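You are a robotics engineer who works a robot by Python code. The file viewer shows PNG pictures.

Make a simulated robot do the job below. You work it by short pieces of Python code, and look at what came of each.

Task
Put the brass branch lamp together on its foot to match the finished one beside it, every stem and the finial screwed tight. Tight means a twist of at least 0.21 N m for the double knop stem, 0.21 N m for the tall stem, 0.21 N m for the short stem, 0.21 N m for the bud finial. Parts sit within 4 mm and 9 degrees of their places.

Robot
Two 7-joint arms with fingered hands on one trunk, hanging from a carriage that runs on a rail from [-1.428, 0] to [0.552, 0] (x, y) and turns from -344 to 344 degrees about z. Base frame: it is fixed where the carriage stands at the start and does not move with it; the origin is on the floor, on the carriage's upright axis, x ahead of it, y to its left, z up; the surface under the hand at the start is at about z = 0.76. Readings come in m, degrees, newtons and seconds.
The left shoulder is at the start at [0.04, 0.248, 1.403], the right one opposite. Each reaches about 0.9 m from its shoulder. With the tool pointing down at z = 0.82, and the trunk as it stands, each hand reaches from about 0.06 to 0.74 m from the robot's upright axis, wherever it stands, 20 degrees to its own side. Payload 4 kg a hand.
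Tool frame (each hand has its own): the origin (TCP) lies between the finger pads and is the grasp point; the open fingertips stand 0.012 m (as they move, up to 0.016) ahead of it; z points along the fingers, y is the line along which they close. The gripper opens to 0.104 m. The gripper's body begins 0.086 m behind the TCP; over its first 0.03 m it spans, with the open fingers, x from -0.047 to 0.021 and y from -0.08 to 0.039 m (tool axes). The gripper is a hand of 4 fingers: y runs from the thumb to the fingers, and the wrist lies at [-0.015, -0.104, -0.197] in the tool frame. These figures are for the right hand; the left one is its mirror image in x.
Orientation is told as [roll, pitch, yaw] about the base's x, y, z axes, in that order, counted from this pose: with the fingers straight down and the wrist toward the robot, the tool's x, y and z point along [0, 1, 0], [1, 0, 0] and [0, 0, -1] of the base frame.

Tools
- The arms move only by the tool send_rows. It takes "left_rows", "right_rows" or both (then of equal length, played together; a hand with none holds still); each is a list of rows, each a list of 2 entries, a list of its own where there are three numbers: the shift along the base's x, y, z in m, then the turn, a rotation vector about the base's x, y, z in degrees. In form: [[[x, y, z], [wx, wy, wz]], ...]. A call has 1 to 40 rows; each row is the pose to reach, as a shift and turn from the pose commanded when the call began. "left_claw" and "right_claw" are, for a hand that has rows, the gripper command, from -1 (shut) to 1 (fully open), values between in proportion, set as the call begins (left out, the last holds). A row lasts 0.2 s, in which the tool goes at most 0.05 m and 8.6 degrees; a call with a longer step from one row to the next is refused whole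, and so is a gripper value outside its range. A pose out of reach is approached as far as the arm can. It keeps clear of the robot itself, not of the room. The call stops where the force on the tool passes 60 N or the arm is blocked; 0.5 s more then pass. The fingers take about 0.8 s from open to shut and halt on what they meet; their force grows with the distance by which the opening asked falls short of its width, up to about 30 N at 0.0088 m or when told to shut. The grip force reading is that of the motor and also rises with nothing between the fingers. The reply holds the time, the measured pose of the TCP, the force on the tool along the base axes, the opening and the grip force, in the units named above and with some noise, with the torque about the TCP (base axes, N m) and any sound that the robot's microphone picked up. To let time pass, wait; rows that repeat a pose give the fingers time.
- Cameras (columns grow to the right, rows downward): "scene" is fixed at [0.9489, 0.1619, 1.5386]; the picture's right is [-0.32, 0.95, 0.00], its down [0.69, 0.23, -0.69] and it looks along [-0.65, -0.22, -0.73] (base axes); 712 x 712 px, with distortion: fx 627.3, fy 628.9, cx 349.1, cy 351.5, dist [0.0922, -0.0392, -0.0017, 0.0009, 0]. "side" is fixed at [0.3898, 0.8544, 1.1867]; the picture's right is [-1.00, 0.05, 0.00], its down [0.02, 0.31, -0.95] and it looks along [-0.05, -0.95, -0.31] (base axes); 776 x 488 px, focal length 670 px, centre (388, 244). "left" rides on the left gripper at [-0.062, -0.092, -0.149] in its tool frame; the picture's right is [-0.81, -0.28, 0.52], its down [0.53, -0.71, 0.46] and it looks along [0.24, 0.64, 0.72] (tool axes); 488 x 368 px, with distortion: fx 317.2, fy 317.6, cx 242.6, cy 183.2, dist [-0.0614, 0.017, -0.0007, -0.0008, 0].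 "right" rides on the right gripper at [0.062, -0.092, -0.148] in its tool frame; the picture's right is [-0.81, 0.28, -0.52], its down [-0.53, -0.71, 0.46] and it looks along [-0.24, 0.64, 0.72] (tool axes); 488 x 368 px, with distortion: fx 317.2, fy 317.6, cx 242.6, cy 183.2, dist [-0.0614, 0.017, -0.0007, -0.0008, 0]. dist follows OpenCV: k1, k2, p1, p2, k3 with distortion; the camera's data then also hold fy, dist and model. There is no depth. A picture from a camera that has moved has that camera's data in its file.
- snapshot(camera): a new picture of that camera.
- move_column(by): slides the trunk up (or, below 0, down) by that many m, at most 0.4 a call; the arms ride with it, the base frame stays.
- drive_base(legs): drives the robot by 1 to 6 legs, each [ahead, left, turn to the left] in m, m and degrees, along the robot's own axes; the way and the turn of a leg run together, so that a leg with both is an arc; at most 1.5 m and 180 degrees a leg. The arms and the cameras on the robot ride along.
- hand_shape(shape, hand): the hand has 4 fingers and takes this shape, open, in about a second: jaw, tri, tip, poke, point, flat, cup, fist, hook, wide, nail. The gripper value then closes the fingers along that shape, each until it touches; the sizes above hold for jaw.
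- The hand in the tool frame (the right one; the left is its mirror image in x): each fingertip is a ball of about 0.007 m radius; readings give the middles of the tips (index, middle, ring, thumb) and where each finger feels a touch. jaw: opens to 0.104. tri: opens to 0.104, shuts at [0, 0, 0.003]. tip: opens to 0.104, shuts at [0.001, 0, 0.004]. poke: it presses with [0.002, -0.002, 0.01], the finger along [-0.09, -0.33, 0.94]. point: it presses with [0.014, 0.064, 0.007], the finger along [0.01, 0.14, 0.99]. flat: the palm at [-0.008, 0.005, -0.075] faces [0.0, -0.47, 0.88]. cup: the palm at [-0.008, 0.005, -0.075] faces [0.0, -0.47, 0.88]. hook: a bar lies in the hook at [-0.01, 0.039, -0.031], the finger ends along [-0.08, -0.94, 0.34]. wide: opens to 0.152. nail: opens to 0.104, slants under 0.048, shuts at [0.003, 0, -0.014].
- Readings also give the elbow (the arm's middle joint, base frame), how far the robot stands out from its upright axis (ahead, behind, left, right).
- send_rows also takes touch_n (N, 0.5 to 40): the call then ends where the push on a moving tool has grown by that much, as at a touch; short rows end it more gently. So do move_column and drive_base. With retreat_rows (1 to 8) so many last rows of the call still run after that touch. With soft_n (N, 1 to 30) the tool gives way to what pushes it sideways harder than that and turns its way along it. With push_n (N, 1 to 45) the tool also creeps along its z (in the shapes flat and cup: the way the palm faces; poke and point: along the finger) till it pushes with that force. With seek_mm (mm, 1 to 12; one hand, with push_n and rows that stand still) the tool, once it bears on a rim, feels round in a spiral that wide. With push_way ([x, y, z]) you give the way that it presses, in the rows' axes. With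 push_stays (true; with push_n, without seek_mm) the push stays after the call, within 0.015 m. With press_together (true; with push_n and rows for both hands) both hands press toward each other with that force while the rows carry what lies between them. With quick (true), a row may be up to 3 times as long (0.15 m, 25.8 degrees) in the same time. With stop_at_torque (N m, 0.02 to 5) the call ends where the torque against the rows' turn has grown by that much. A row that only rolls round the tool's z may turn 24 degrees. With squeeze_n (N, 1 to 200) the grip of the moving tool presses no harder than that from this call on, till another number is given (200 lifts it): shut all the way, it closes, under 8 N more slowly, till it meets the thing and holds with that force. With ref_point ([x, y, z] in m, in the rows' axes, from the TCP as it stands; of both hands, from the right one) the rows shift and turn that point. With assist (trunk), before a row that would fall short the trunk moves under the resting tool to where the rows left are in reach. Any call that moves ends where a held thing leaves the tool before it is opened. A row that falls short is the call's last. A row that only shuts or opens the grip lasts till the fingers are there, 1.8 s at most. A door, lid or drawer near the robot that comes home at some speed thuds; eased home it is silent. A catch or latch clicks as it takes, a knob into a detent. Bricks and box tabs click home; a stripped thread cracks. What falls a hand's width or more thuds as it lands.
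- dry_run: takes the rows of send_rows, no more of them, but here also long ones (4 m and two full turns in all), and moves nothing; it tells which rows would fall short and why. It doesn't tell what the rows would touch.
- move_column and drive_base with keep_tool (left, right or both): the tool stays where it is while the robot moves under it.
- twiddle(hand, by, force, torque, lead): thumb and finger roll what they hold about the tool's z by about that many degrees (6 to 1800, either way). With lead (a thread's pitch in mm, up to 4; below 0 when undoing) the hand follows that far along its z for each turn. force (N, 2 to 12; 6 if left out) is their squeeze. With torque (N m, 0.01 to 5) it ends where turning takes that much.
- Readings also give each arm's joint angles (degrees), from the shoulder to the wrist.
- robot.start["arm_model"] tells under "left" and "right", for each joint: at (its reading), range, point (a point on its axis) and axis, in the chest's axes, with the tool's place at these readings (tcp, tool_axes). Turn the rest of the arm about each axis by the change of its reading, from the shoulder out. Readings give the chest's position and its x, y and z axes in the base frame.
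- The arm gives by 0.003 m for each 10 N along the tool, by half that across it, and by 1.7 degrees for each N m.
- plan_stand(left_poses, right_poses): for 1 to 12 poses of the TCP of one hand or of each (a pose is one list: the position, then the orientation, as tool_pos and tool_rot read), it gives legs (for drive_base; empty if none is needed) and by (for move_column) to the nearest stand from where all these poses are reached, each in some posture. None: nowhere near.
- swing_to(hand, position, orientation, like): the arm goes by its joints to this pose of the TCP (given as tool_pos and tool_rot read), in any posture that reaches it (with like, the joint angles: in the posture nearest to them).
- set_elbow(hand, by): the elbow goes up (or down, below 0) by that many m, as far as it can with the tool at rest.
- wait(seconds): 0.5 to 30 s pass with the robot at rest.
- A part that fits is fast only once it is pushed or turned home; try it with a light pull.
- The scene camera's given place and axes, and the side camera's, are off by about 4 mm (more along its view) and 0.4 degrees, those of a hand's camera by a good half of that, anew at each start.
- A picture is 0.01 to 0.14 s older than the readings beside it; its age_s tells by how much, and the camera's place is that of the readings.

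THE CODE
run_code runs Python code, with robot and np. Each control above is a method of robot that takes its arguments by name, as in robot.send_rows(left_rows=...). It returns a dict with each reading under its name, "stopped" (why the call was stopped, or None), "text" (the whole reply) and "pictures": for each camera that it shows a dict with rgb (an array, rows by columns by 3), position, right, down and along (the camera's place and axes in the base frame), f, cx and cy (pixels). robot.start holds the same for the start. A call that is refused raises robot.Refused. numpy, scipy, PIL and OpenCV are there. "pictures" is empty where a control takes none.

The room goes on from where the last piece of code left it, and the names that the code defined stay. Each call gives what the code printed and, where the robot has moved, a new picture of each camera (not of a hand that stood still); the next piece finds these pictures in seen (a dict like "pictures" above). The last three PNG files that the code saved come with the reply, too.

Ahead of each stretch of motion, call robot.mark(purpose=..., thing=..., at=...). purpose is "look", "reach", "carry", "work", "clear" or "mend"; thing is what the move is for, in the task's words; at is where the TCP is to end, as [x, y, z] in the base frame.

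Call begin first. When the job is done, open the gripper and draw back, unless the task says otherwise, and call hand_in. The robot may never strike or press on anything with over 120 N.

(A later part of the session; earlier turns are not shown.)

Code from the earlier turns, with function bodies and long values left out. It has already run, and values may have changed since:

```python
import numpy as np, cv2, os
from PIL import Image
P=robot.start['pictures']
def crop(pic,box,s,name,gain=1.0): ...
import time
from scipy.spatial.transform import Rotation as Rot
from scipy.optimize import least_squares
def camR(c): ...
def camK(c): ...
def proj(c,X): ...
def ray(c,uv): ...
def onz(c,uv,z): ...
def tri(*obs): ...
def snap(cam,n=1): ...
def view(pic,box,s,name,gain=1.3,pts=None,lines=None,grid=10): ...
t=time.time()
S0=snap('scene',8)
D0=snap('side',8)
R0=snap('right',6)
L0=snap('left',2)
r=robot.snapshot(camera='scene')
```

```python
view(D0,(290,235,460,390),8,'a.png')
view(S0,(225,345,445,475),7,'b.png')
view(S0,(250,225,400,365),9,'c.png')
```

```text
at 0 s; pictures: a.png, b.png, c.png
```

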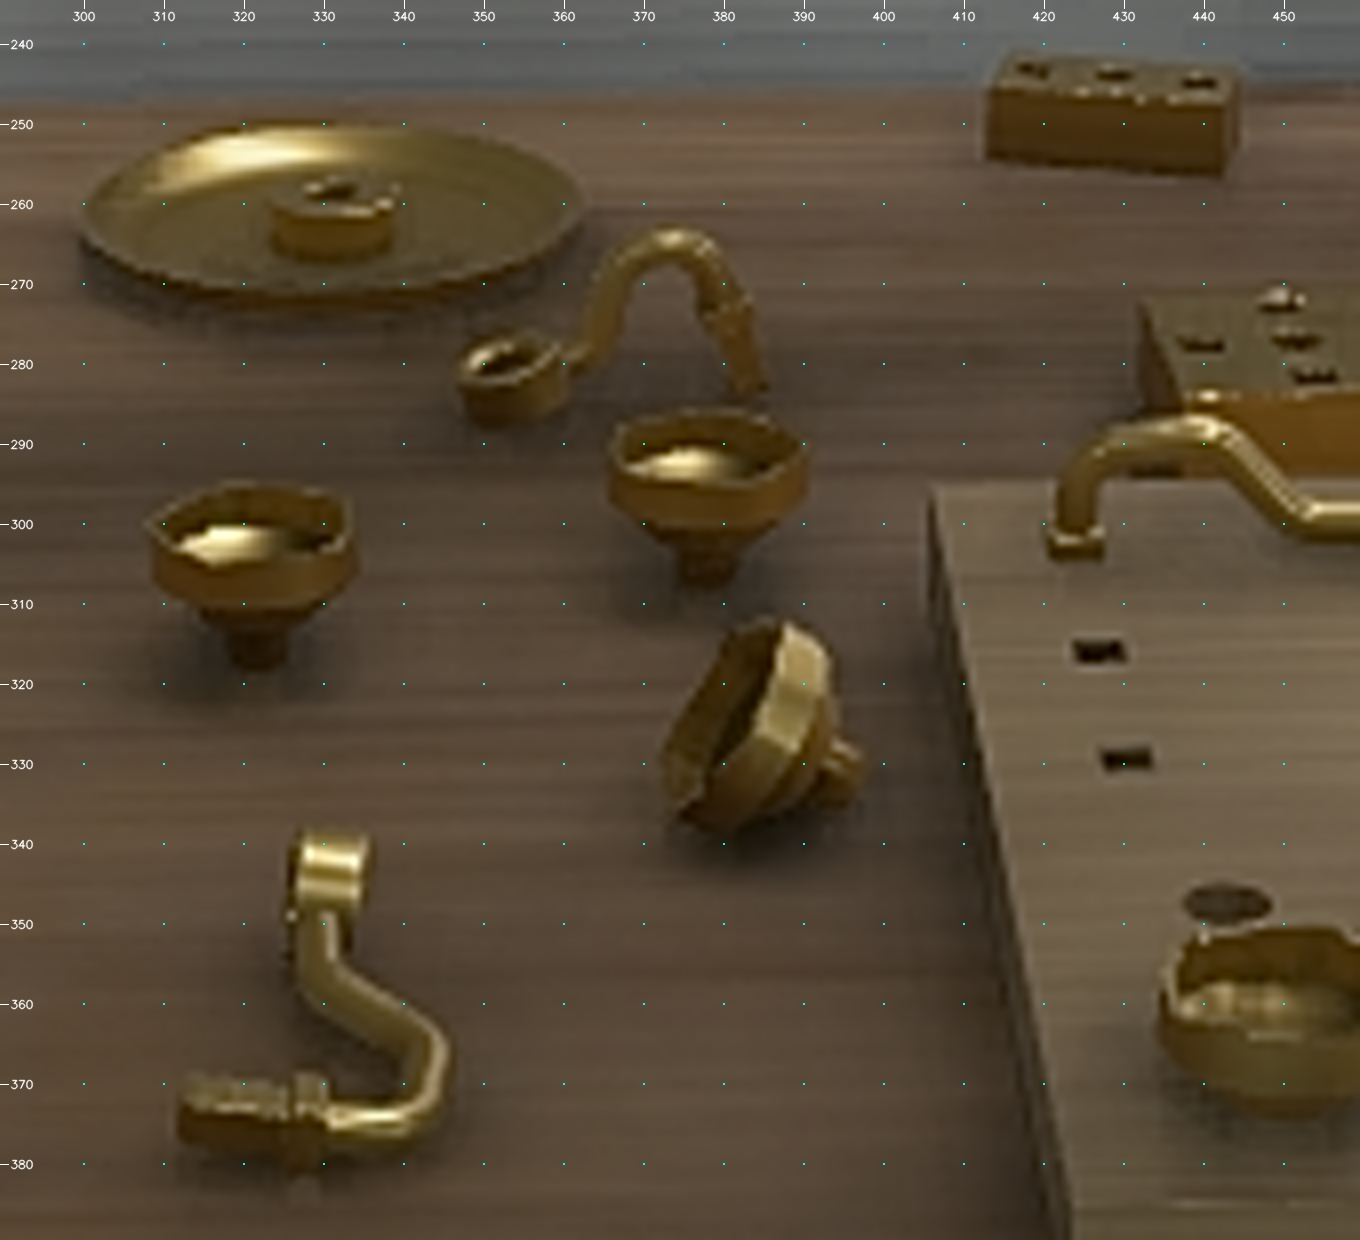

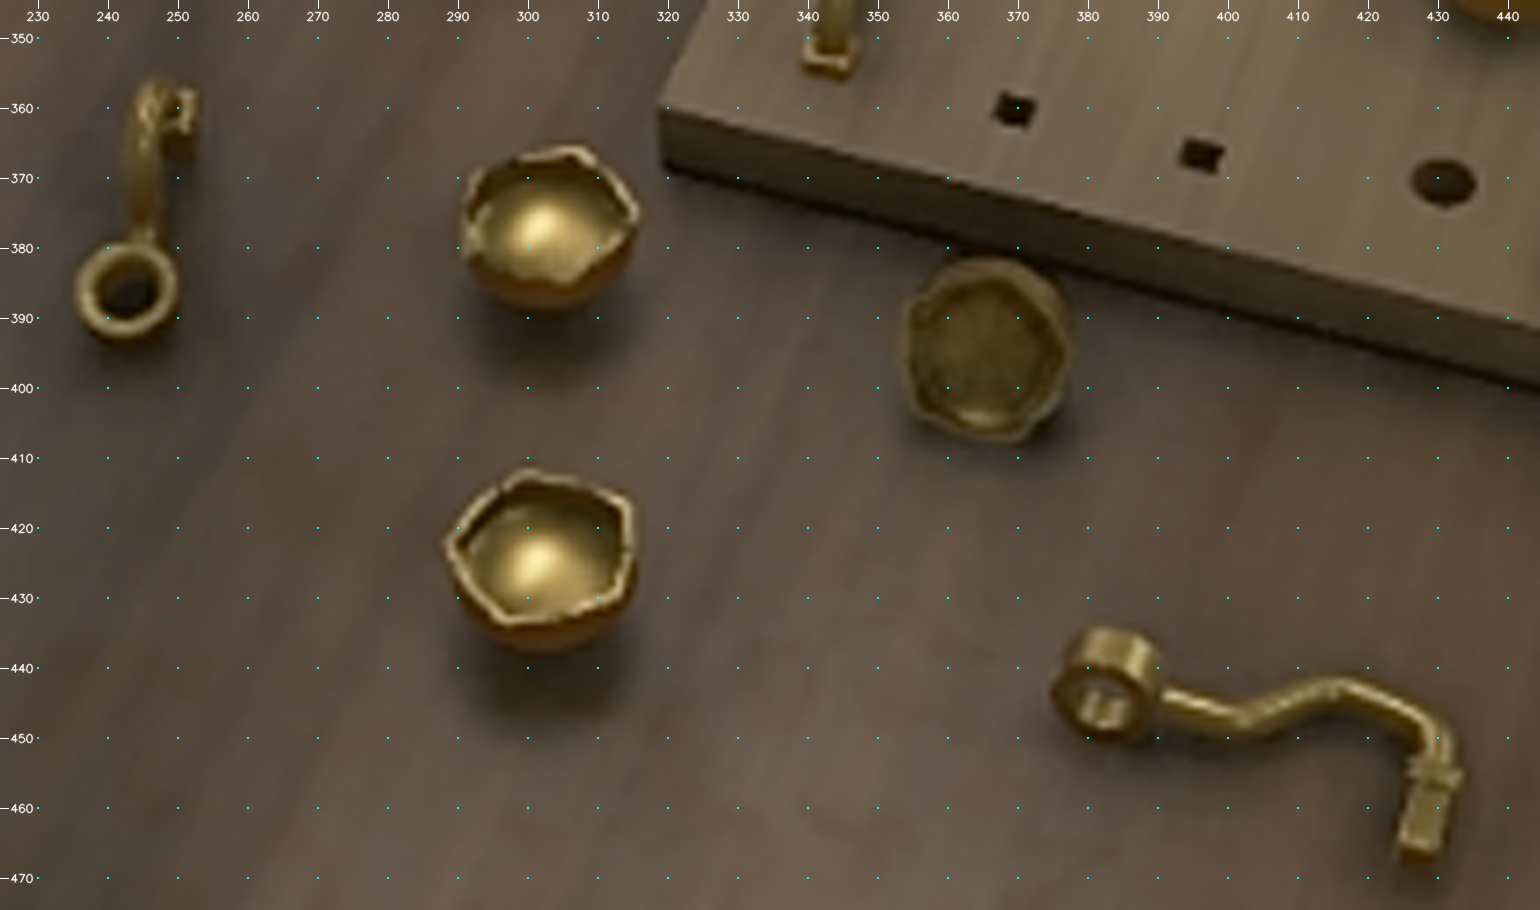

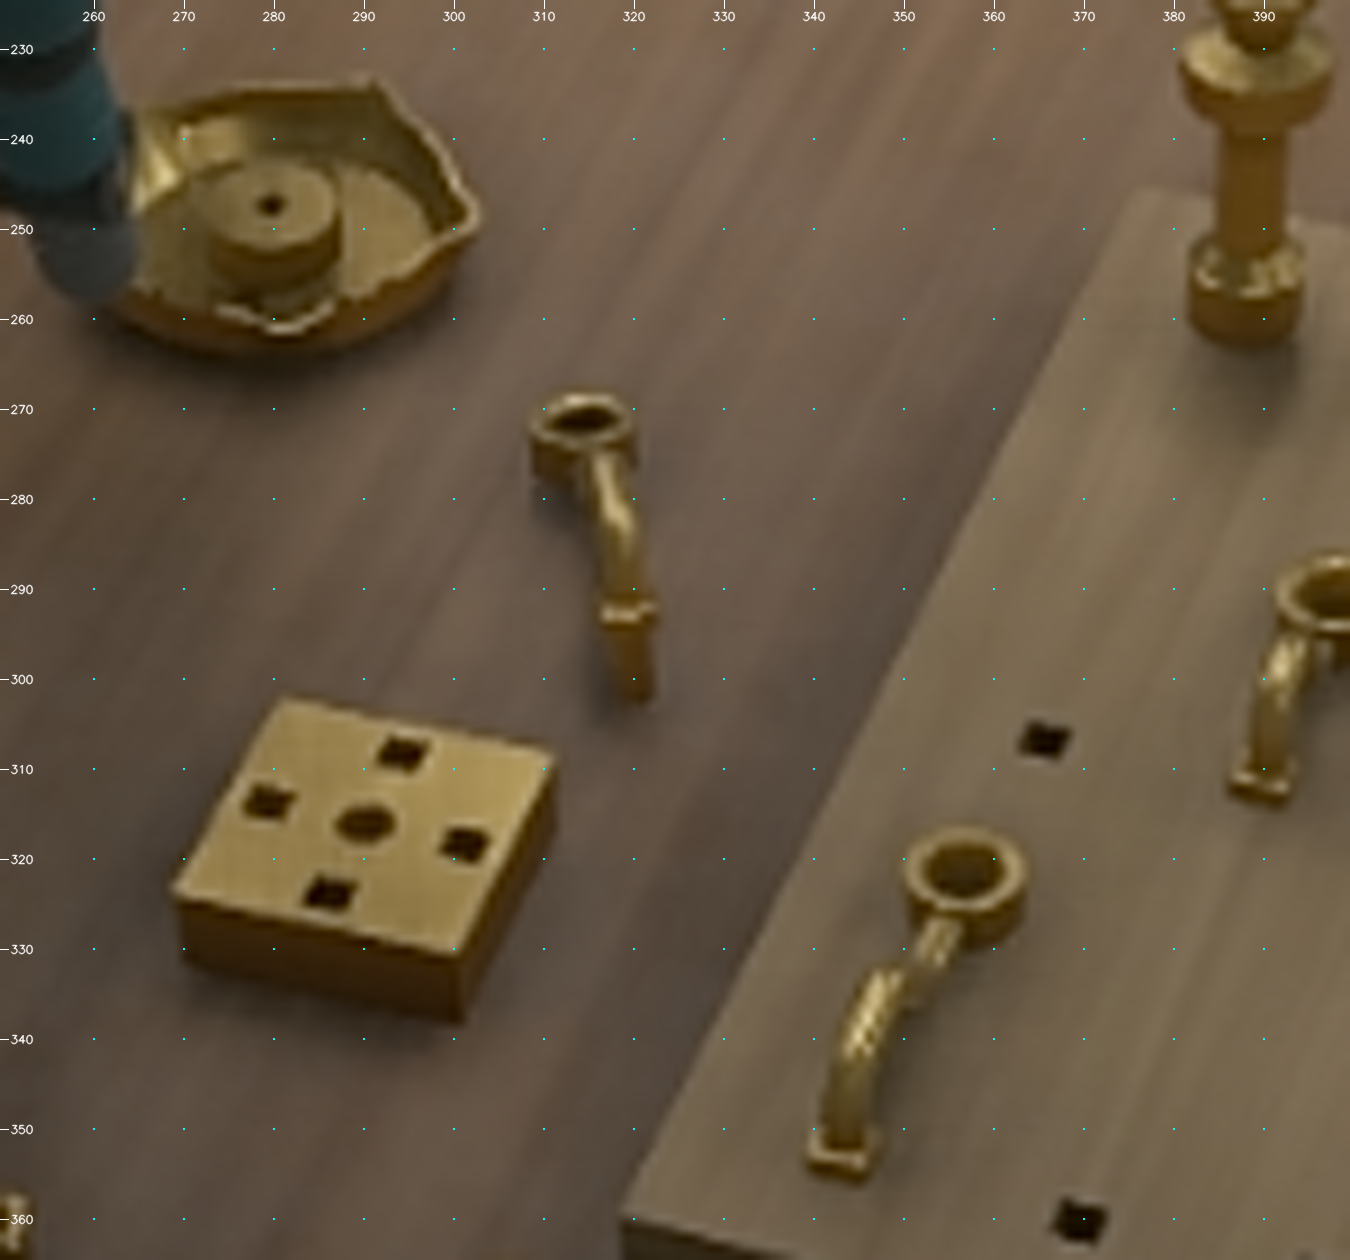

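```python
view(S0,(380,260,525,415),9,'a.png')
view(D0,(410,315,700,410),5,'b.png')
view(S0,(120,285,230,430),9,'c.png')
```

```text
at 0 s; pictures: a.png, b.png, c.png
```

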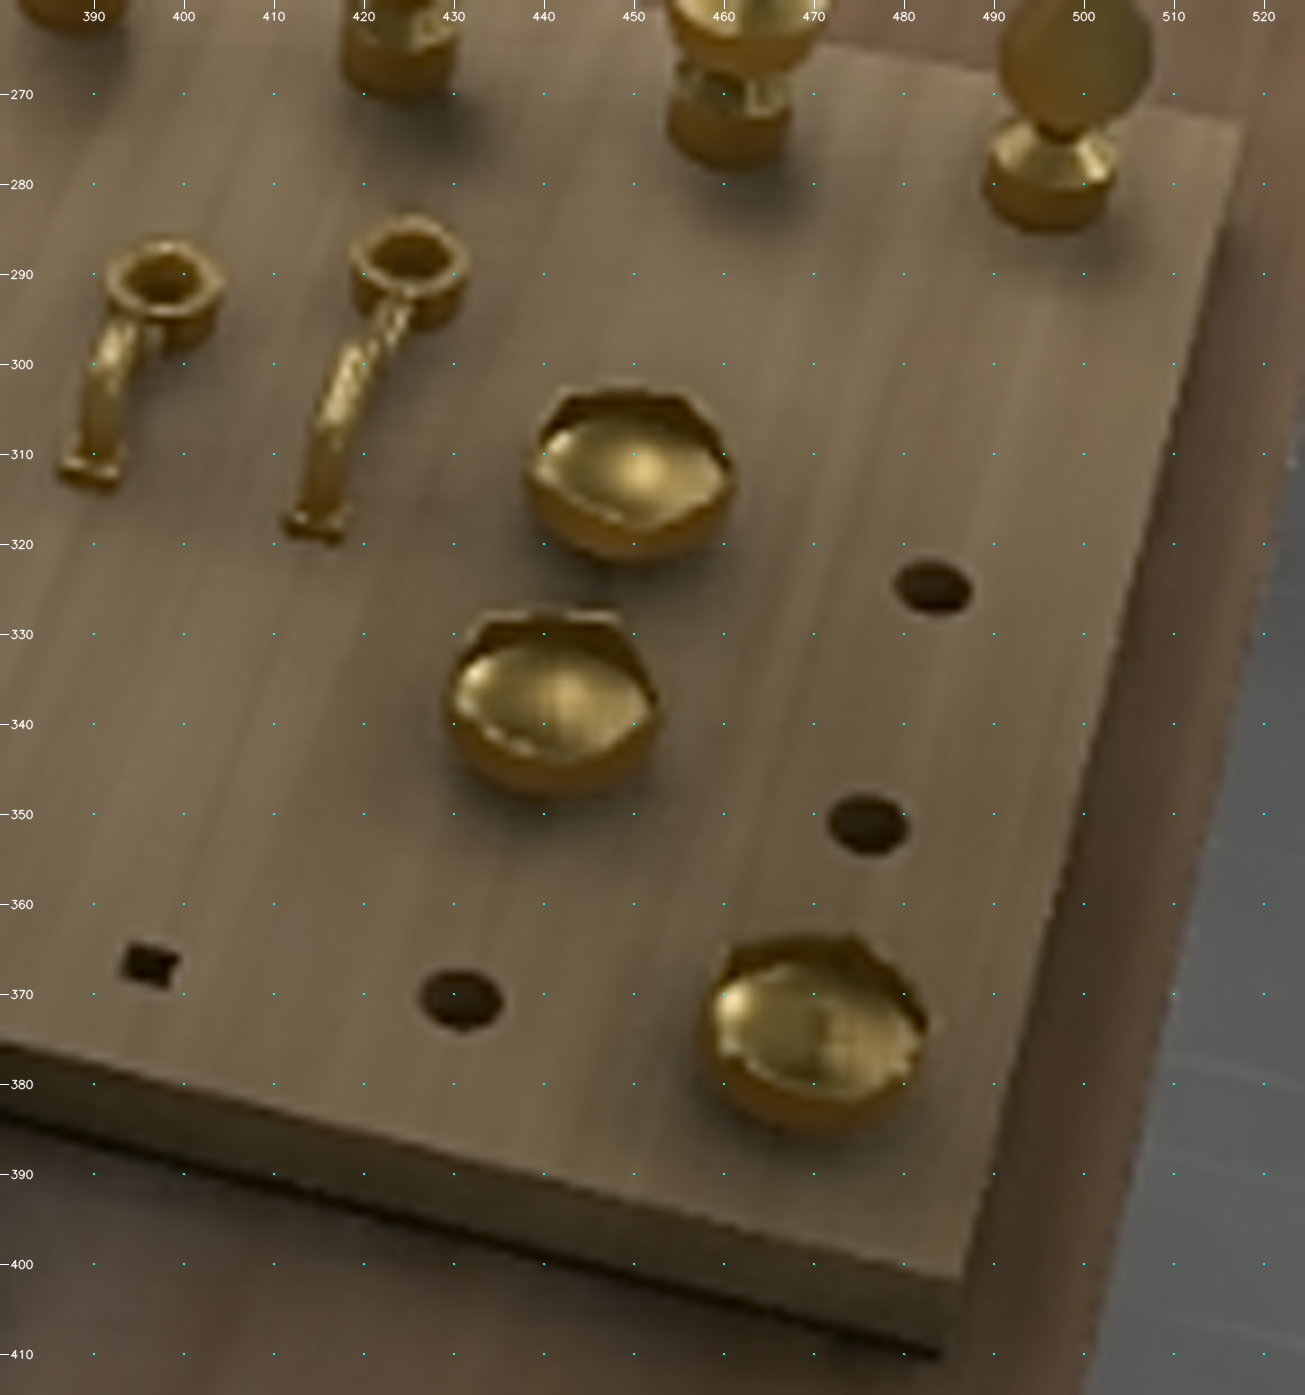

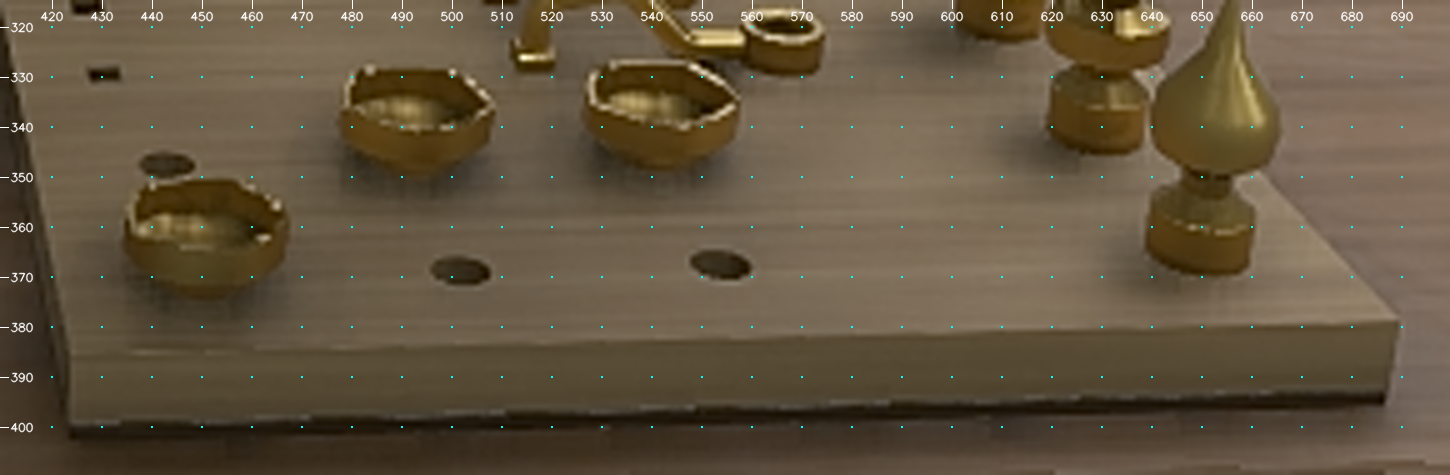

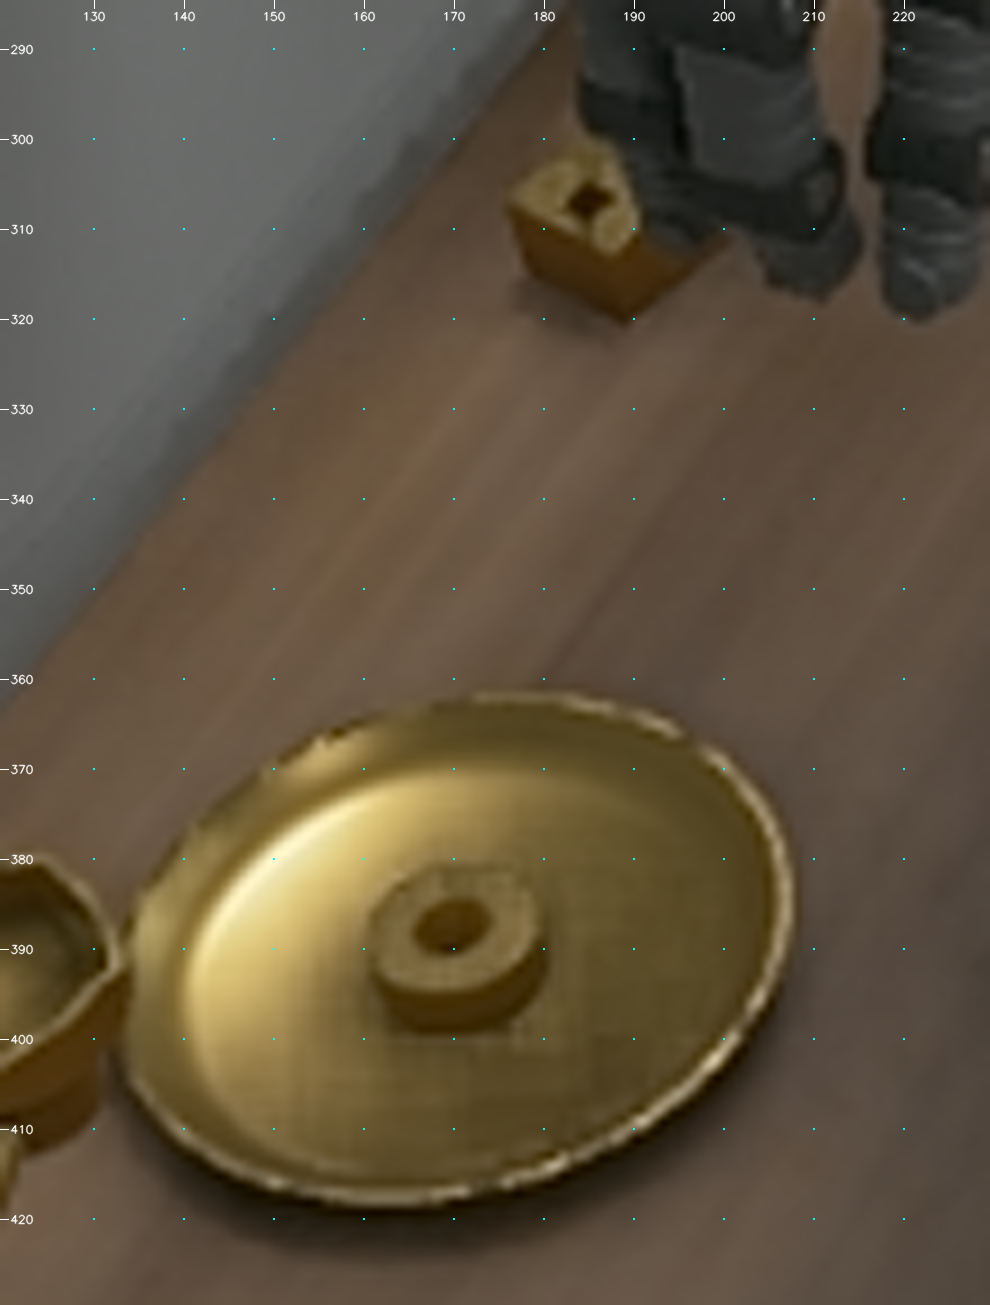

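```python
OBS={
'stud':[(S0,(352.0,519.8)),(D0,(207.2,314.7)),(R0,(51.3,115.5))],
'foottop':[(S0,(352.1,529.8)),(D0,(209.0,332.0))],
'tall':[(S0,(390.8,208.2)),(D0,(600,228.2))],
'dk':[(S0,(428.7,220.5)),(D0,(617.5,249.9))],
'short':[(S0,(465.3,241.5)),(D0,(634.7,290))],
'fin':[(S0,(502.4,250)),(D0,(656,312))],
'b1':[(S0,(365.5,306.8)),(D0,(502.5,302.3))],
'b2':[(S0,(369.5,360.3)),(D0,(426.9,315.9))],
'b3':[(S0,(396.2,366.9)),(D0,(430.3,329.4))],
'b4':[(S0,(430.9,370.7)),(D0,(442.9,347.5))],
'b5':[(S0,(483.3,324.8)),(D0,(553.8,367.6))],
'b6':[(S0,(476.0,351.2)),(D0,(501.8,368.7))],
'bc1':[(S0,(318.7,360)),(D0,(406,295))],
'bc2':[(S0,(486.4,401.8)),(D0,(423.6,385.4))],
'bc3':[(S0,(517.8,273.2)),(D0,(689.4,378.4))],
'hubc':[(S0,(290.1,316.0)),(D0,(451.5,277.2))],
'hub-x':[(S0,(294.3,308.2)),(D0,(463.3,276.5))],
'hub+x':[(S0,(286.1,323.8)),(D0,(439.7,277.7))],
'hub+y':[(S0,(301.1,318.4)),(D0,(453.9,281.6))],
'hub-y':[(S0,(279.3,313.6)),(D0,(449.5,273))],
'bowl':[(S0,(279.7,247.3)),(D0,(541.8,259.8))],
'tray':[(S0,(169.8,387.5)),(D0,(331.5,258.4)),(R0,(232.5,360.5))],
'bar+x':[(S0,(185,306.8)),(D0,(418.6,243.3))],
'ringS':[(S0,(242.8,386.0)),(D0,(353.0,279.5)),(R0,(146.2,359.5))],
'ringA':[(S0,(356.7,321.2)),(D0,(470.2,296.5))],
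'ringB':[(S0,(397.8,290.8)),(D0,(542,307.3))],
'ringC':[(S0,(425.1,288.2)),(D0,(566,319.6))],
'ringD':[(S0,(314.3,271.1)),(D0,(530,278.6))],
'reffin':[(S0,(25.5,317.5)),(R0,(456,24.3))],
}
for k,o in OBS.items():
    X,e=tri(*o); print(k,X,e)
```

```text
stud [0.582  0.0442 0.8266] [array([1. , 0.1]), array([2.2, 1. ]), array([ 2.6, -1.6])]
foottop [0.584  0.0438 0.8035] [array([0.1, 0.5]), array([ 0.4, -0.3])]
tall [ 0.0329 -0.0677  0.9044] [array([-0.1,  0.7]), array([ 0.5, -0.7])]
dk [0.0322 0.0013 0.8939] [array([-0.1,  0.5]), array([ 0.4, -0.5])]
short [0.0317 0.0696 0.8634] [array([-0.2,  1.1]), array([ 1. , -1.2])]
fin [0.0322 0.1347 0.8611] [array([-0.2,  0.9]), array([ 0.8, -1. ])]
b1 [ 0.1701 -0.0685  0.79  ] [array([-0.1,  0.9]), array([ 0.7, -0.8])]
b2 [ 0.2891 -0.0241  0.7901] [array([-0. ,  0.9]), array([ 0.7, -0.8])]
b3 [0.2892 0.0206 0.79  ] [array([0. , 0.9]), array([ 0.8, -0.8])]
b4 [0.2789 0.0749 0.7896] [array([0. , 0.8]), array([ 0.7, -0.7])]
b5 [0.1503 0.1348 0.79  ] [array([-0.1,  1.1]), array([ 1. , -1.1])]
b6 [0.2145 0.1346 0.7898] [array([-0. ,  0.9]), array([ 0.8, -0.9])]
bc1 [ 0.3137 -0.1026  0.7901] [array([-0. ,  0.5]), array([ 0.4, -0.4])]
bc2 [0.3134 0.169  0.7894] [array([0. , 0.8]), array([ 0.8, -0.8])]
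bc3 [-0.002   0.1697  0.791 ] [array([-0.2,  1.2]), array([ 1.2, -1.4])]
hubc [ 0.2305 -0.1866  0.7864] [array([-0.,  1.]), array([ 0.7, -0.8])]
hub-x [ 0.2107 -0.1867  0.7873] [array([-0.,  1.]), array([ 0.7, -0.8])]
hub+x [ 0.2504 -0.1859  0.7862] [array([-0.,  1.]), array([ 0.7, -0.8])]
hub+y [ 0.2295 -0.1665  0.7862] [array([-0. ,  0.9]), array([ 0.6, -0.7])]
hub-y [ 0.2311 -0.2066  0.7865] [array([-0. ,  1.1]), array([ 0.7, -0.8])]
bowl [ 0.0515 -0.2818  0.7807] [array([-0.1,  1. ]), array([ 0.7, -0.9])]
tray [ 0.4338 -0.3062  0.7801] [array([0.3, 0.6]), array([ 0.9, -0.1]), array([ 0.8, -0.9])]
bar+x [ 0.2687 -0.3687  0.7873] [array([-0. ,  1.1]), array([ 0.6, -0.7])]
ringS [ 0.3949 -0.2     0.7795] [array([0.2, 0.6]), array([ 0.8, -0.3]), array([ 0.6, -0.6])]
ringA [ 0.2195 -0.0687  0.8003] [array([-0. ,  0.9]), array([ 0.7, -0.8])]
ringB [ 0.1228 -0.0236  0.8003] [array([-0.1,  0.9]), array([ 0.7, -0.8])]
ringC [0.1013 0.0207 0.8006] [array([-0.1,  0.9]), array([ 0.7, -0.9])]
ringD [ 0.0957 -0.193   0.7791] [array([-0.1,  1.1]), array([ 0.8, -0.9])]
reffin [ 0.654  -0.2353  1.1509] [array([0.4, 0.5]), array([ 0.8, -0.1])]
at 0 s; pictures: none, as the robot has not moved
```

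```python
RT0=np.array([[0,1,0],[1,0,0],[0,0,-1.]]).T
def toolR(rpy): return Rot.from_euler('xyz',rpy,degrees=True).as_matrix()@RT0
def rpyof(R): return Rot.from_matrix(R@RT0.T).as_euler('xyz',degrees=True)
def circ(c,r,n=(0,0,1),N=48):
    n=np.array(n,float);n/=np.linalg.norm(n)
    a=np.cross(n,[1,0,0] if abs(n[0])<.9 else [0,1,0]);a/=np.linalg.norm(a);b=np.cross(n,a)
    t=np.linspace(0,2*np.pi,N+1)
    return np.array(c)+r*(np.outer(np.cos(t),a)+np.outer(np.sin(t),b))
def ball(cam,c,r): return proj(cam,circ(c,r,np.array(c)-cam['position']))
def tipsW(st,h):
    return np.array(st[h+'_tool_pos'])+np.array(st[h+'_fingertips'])@toolR(st[h+'_tool_rot']).T
st=robot.start
r=robot.snapshot(camera='right'); print(r.keys())
for i in range(3):
    p=robot.snapshot(camera='right')['pictures']['right']; print(p['position'],p['along'],p['age_s'])
A=view(S0,(170,220,280,335),6,None,1.8,lines=[ball(S0,t,.007) for t in tipsW(st,'right')])
B=view(S0,(585,490,695,605),6,None,1.8,lines=[ball(S0,t,.007) for t in tipsW(st,'left')])
Image.fromarray(np.hstack([A,B])).save('a.png')
A=view(D0,(265,70,385,150),10,'b.png',1.8,lines=[ball(D0,t,.007) for t in tipsW(st,'right')])
B=view(D0,(20,190,240,290),6,'c.png',1.8,lines=[ball(D0,t,.007) for t in tipsW(st,'left')])
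```

```text
dict_keys(['stopped', 'text', 'taken', 'pictures'])
[ 0.3394 -0.0958  1.1831] [ 0.6455 -0.2434 -0.724 ] 0.103
[ 0.3394 -0.0958  1.1831] [ 0.6455 -0.2434 -0.724 ] 0.103
[ 0.3394 -0.0958  1.1831] [ 0.6455 -0.2434 -0.724 ] 0.103
at 0 s; pictures: a.png, b.png, c.png
```

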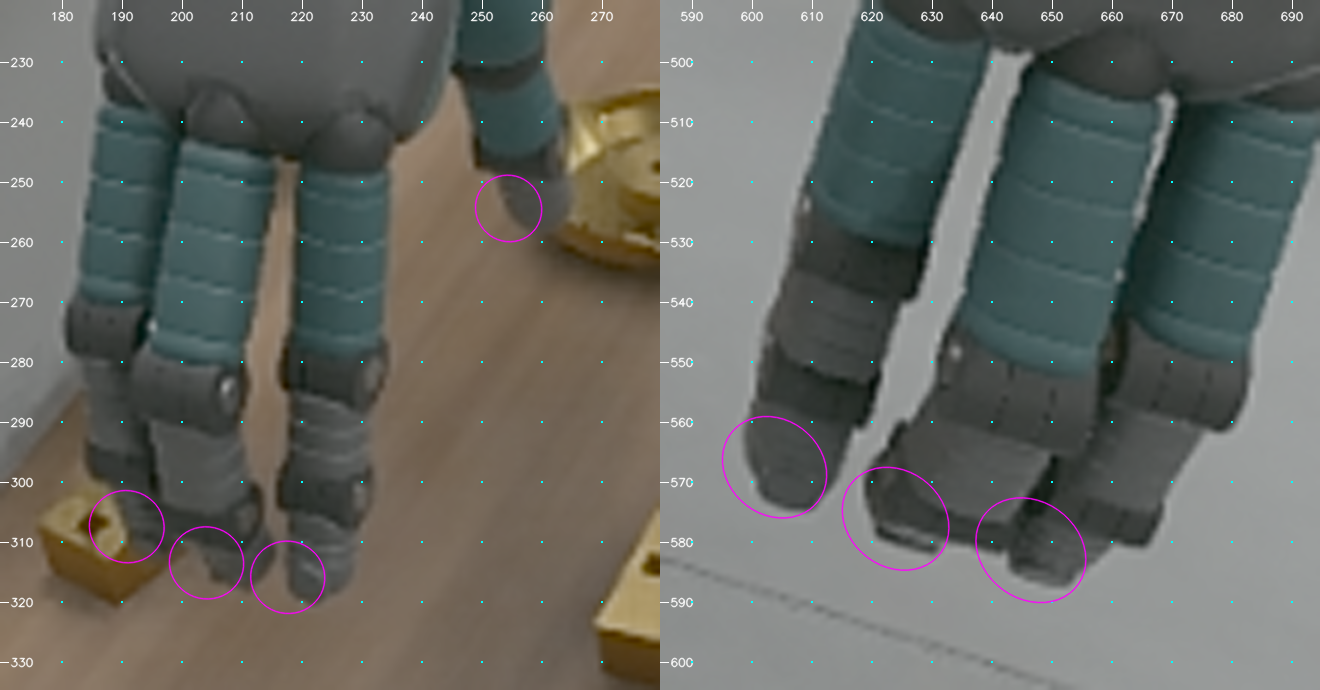

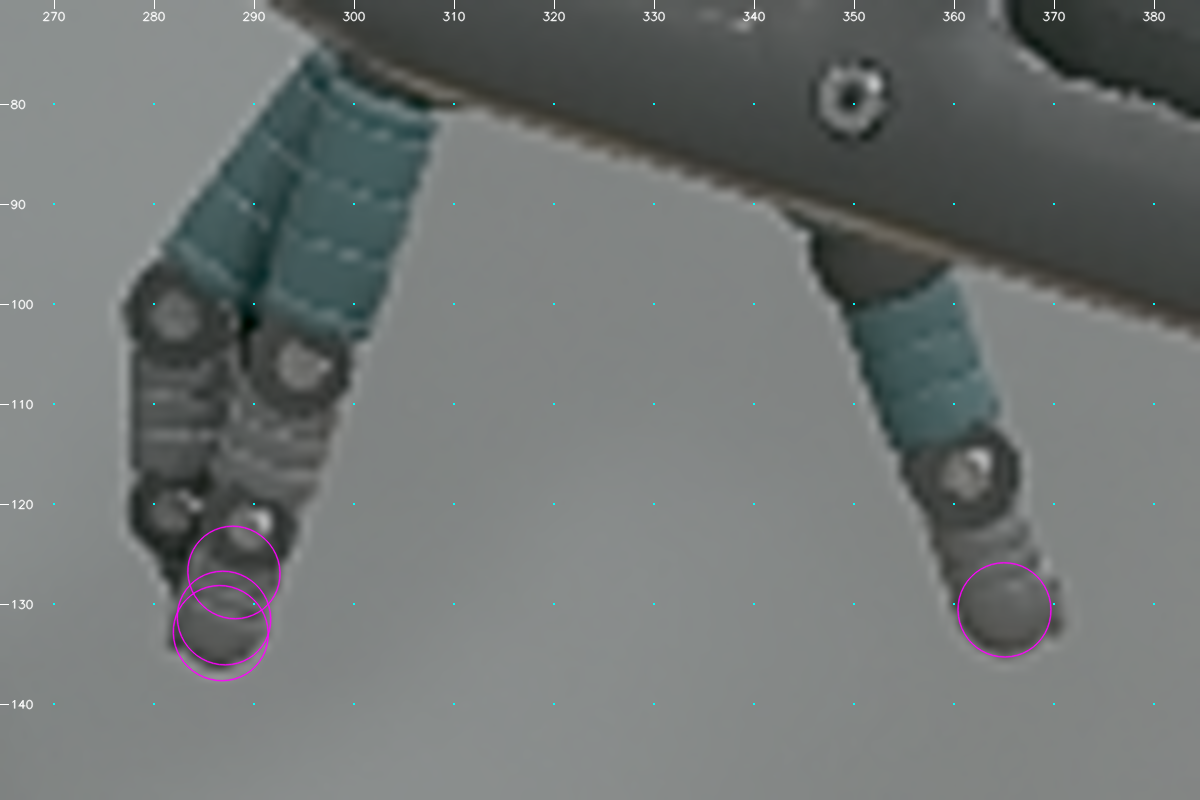

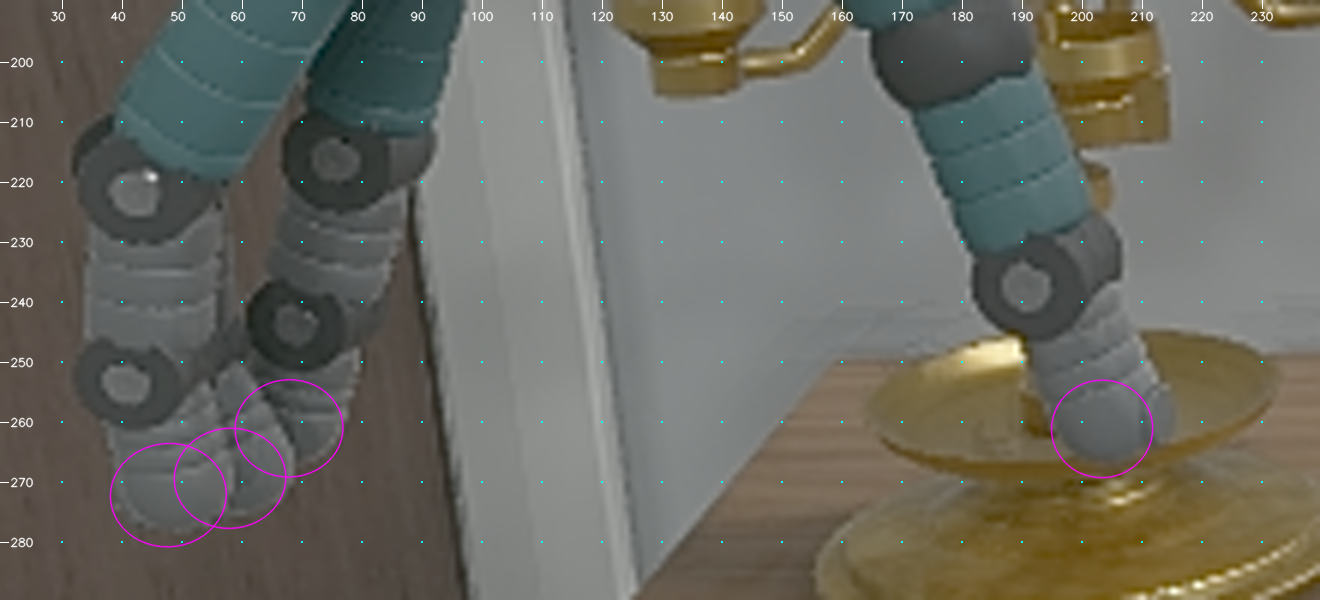

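```python
view(R0,(160,120,320,368),5,'a.png',1.8,lines=[ball(R0,t,.007) for t in tipsW(st,'right')])
view(L0,(160,120,320,368),5,'b.png',2.2,lines=[ball(L0,t,.007) for t in tipsW(st,'left')])
print(proj(R0,tipsW(st,'right')),proj(L0,tipsW(st,'left')))
for h,p in(('right',R0),('left',L0)):
    Rt=toolR(st[h+'_tool_rot']); print(Rt.T@(p['position']-st[h+'_tool_pos']), camR(p)@Rt)
view(S0,(0,305,215,595),4.5,'c.png',1.5)
```

```text
[[257.6889 170.291 ]
 [276.7972 182.3389]
 [298.4397 191.8985]
 [208.3299 348.0553]] [[231.6029 171.1196]
 [212.9661 183.4651]
 [191.0766 192.9881]
 [282.4646 348.5616]]
[ 0.063  -0.0933 -0.1462] [[-0.8106  0.2744 -0.5173]
 [-0.5326 -0.7127  0.4565]
 [-0.2434  0.6455  0.7239]]
[-0.0621 -0.0932 -0.1501] [[-0.8107 -0.2745  0.5172]
 [ 0.5323 -0.7133  0.4558]
 [ 0.2438  0.6448  0.7244]]
at 0 s; pictures: a.png, b.png, c.png
```

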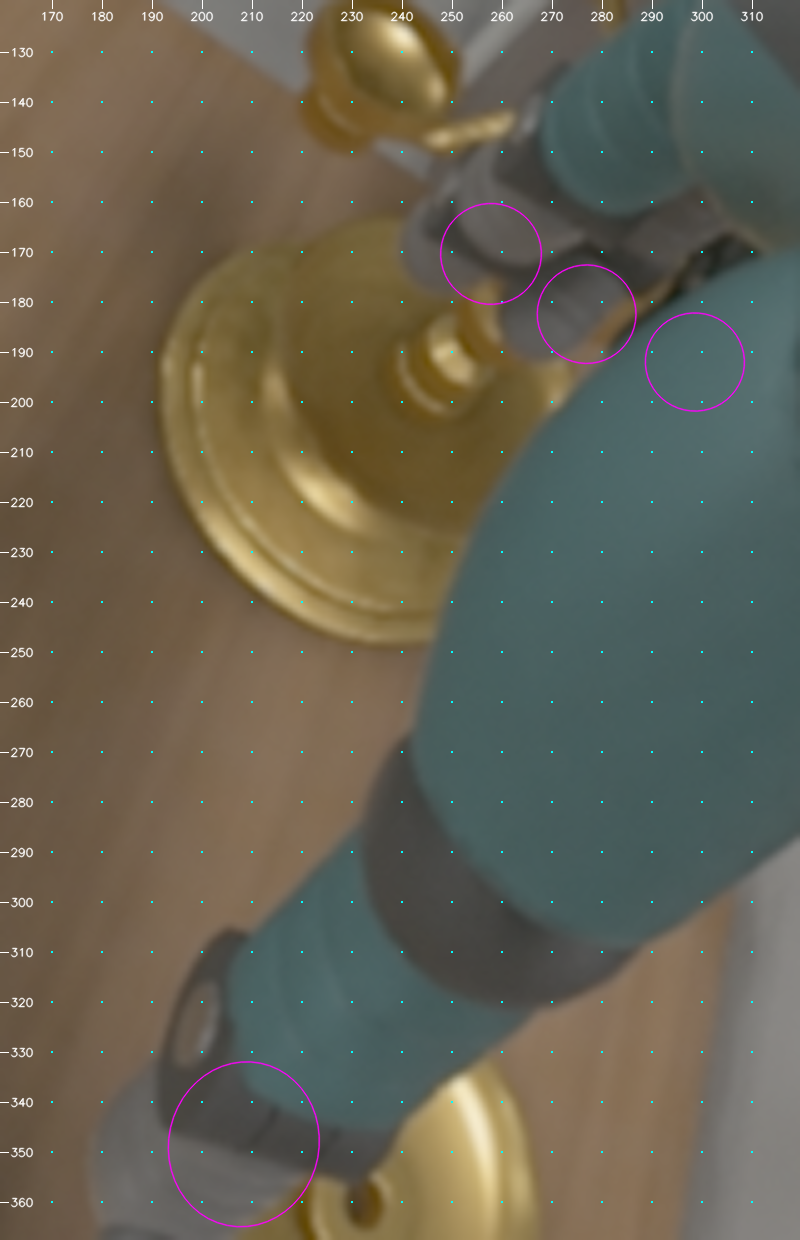

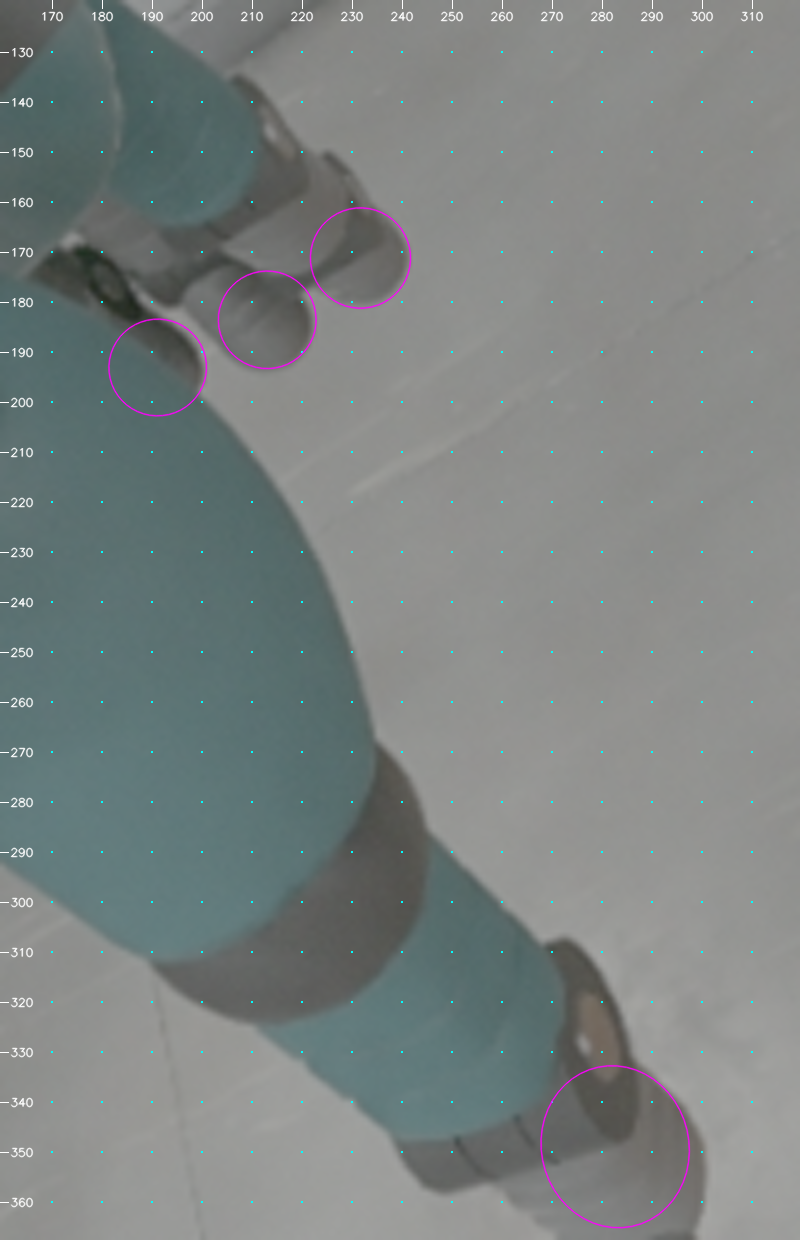

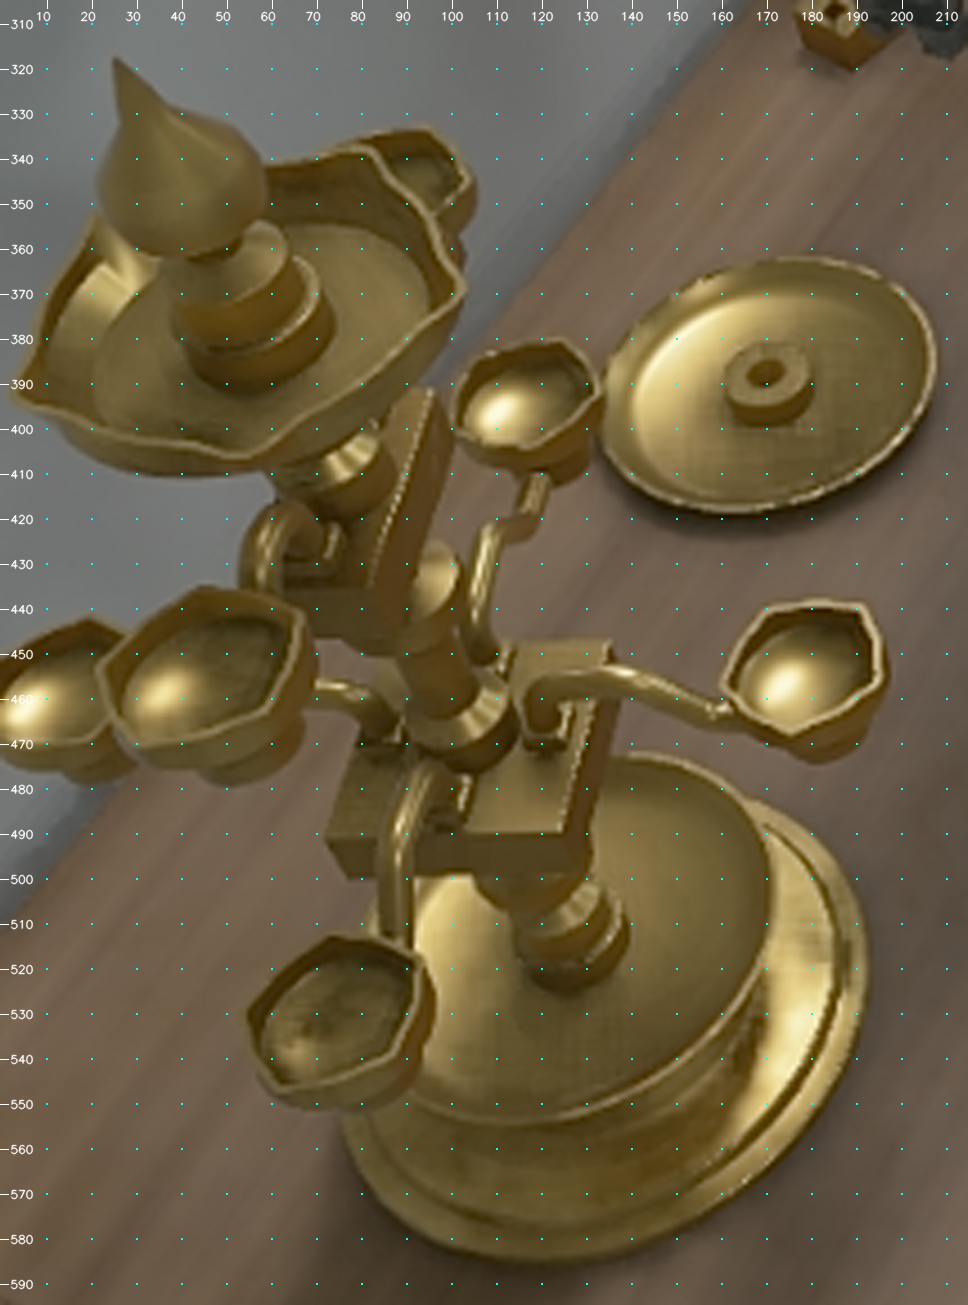

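```python
for p,n in((S0,'scene'),(D0,'side'),(R0,'right'),(L0,'left')): p['name']=n
CAL={n:np.zeros(6) for n in('scene','side','right','left')}
def fix(p,cal=None,extra=None):
    d=(cal or CAL)[p['name']]
    R=camR(p)
    q=dict(p); q['position']=np.array(p['position'])+R.T@d[:3]
    R2=Rot.from_rotvec(d[3:]).as_matrix()@R
    if extra is not None:
        q['position']=q['position']+extra[:3]; R2=R2@Rot.from_rotvec(extra[3:]).as_matrix().T
    q['right'],q['down'],q['along']=R2
    return q
tR=tipsW(st,'right');tL=tipsW(st,'left')
KNOWN=[(tR[0],[(S0,(222.5,314.8)),(D0,(286.5,131.6)),(R0,(249.5,168.5))]),
(tR[3],[(S0,(259.2,252.8)),(D0,(365.0,130.4))]),
(tR[1],[(R0,(269,182))]),
(tL[0],[(S0,(606,567.3)),(D0,(68.7,259)),(L0,(231.3,171.0))]),
(tL[1],[(L0,(212.5,184))]),
(tL[3],[(D0,(204.3,259.2))]),
(tL[2],[(D0,(47.7,269.6))])]
SAMEZ=[['b1','b2','b3','b4','b5','b6','bc1','bc2','bc3'],['hubc','hub-x','hub+x','hub+y','hub-y'],['ringA','ringB','ringC']]
SAMEXY=[['stud','foottop']]
def BA(verbose=True):
    global CAL,PT,EX
    names=list(OBS); cams=list(CAL)
    hp=[]
    for o in list(OBS.values())+[k[1] for k in KNOWN]:
        for p,uv in o:
            if p['name'] in('left','right') and not any(p is q for q in hp): hp.append(p)
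    X0=[tri(*[(fix(p),uv) for p,uv in OBS[n]])[0] for n in names]+[k[0] for k in KNOWN]
    allobs=[OBS[n] for n in names]+[k[1] for k in KNOWN]
    pics=[];by={}
    for i,o in enumerate(allobs):
        for p,uv in o:
            if id(p) not in by: by[id(p)]=[];pics.append(p)
            by[id(p)].append((i,uv))
    x0=np.r_[np.concatenate([CAL[c] for c in cams]),np.zeros(6*len(hp)),np.ravel(X0)]
    nh=len(hp)
    def unpack(x):
        cal={c:x[6*i:6*i+6] for i,c in enumerate(cams)}
        ex={id(p):x[24+6*i:30+6*i] for i,p in enumerate(hp)}
        return cal,ex,x[24+6*nh:].reshape(-1,3)
    def res(x,det=False):
        cal,ex,X=unpack(x); r=[];D=[]
        for p in pics:
            idx=[i for i,_ in by[id(p)]];uv=np.array([u for _,u in by[id(p)]])
            e=proj(fix(p,cal,ex.get(id(p))),X[idx])-uv
            sg=np.array([0.35 if i<len(names) else 0.8 for i in idx])*(1.6 if p['name'] in('left','right') else 1)
            r.append((e/sg[:,None]).ravel()); D+=[(p['name'],names[i] if i<len(names) else 'K%d'%(i-len(names)),np.round(q,1)) for i,q in zip(idx,e)]
        if det: return D
        for c in cams:
            s=np.r_[.003,.003,.005,[np.radians(.35)]*3]*(0.6 if c in('left','right') else 1)
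            r.append(cal[c]/s)
        for e in ex.values(): r.append(e/np.r_[[.0006]*3,[np.radians(.06)]*3])
        for j,k in enumerate(KNOWN): r.append((X[len(names)+j]-k[0])/.0009)
        for g in SAMEZ:
            z=np.array([X[names.index(n)][2] for n in g]); r.append((z-z.mean())/.0001)
        for g in SAMEXY:
            z=np.array([X[names.index(n)][:2] for n in g]); r.append(((z-z.mean(0))/.0002).ravel())
        return np.concatenate(r)
    s=least_squares(res,x0,x_scale=0.001,loss='soft_l1',f_scale=2)
    CAL,EX,X=unpack(s.x); PT={n:X[i] for i,n in enumerate(names)}
    if verbose:
        for c in cams: print(c,CAL[c][:3]*1000,np.degrees(CAL[c][3:]))
        print([d for d in res(s.x,True) if np.abs(d[2]).max()>0.9])
    return s
s=BA()
for k,v in PT.items(): print(k,v)
```

```text
scene [-1.7928 -4.026  -3.6783] [0.4221 0.218  0.0772]
side [0.2353 1.3732 0.1256] [-0.0069  0.0364  0.0808]
right [ 3.9412 -0.1879  2.4571] [ 0.1256 -0.3122 -0.173 ]
left [ 0.1957 -0.0121  0.1147] [-0.0016 -0.0106 -0.0025]
[('scene', 'K3', array([-0.2, -1.2]))]
stud [0.5859 0.0396 0.8241]
foottop [0.5859 0.0396 0.7992]
tall [ 0.0318 -0.074   0.9002]
dk [ 0.0308 -0.0047  0.8897]
short [0.0305 0.0642 0.8588]
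fin [0.0308 0.1296 0.8566]
b1 [ 0.17   -0.0745  0.7852]
b2 [ 0.2895 -0.0297  0.7852]
b3 [0.2895 0.0154 0.7852]
b4 [0.2792 0.0703 0.7852]
b5 [0.1498 0.1301 0.7852]
b6 [0.2143 0.1301 0.7852]
bc1 [ 0.3144 -0.1087  0.7852]
bc2 [0.3138 0.1652 0.7852]
bc3 [-0.0039  0.1645  0.7852]
hubc [ 0.2309 -0.1936  0.7814]
hub-x [ 0.2106 -0.1943  0.7814]
hub+x [ 0.251  -0.1927  0.7814]
hub+y [ 0.23   -0.1732  0.7814]
hub-y [ 0.2315 -0.2138  0.7814]
bowl [ 0.0509 -0.29    0.7751]
tray [ 0.4364 -0.3142  0.7755]
bar+x [ 0.2695 -0.3775  0.782 ]
ringS [ 0.3973 -0.2065  0.7752]
ringA [ 0.2196 -0.0747  0.7954]
ringB [ 0.1224 -0.0294  0.7954]
ringC [0.1005 0.0149 0.7955]
ringD [ 0.0952 -0.2004  0.7736]
reffin [ 0.6565 -0.2409  1.1518]
at 0 s; pictures: none, as the robot has not moved
```

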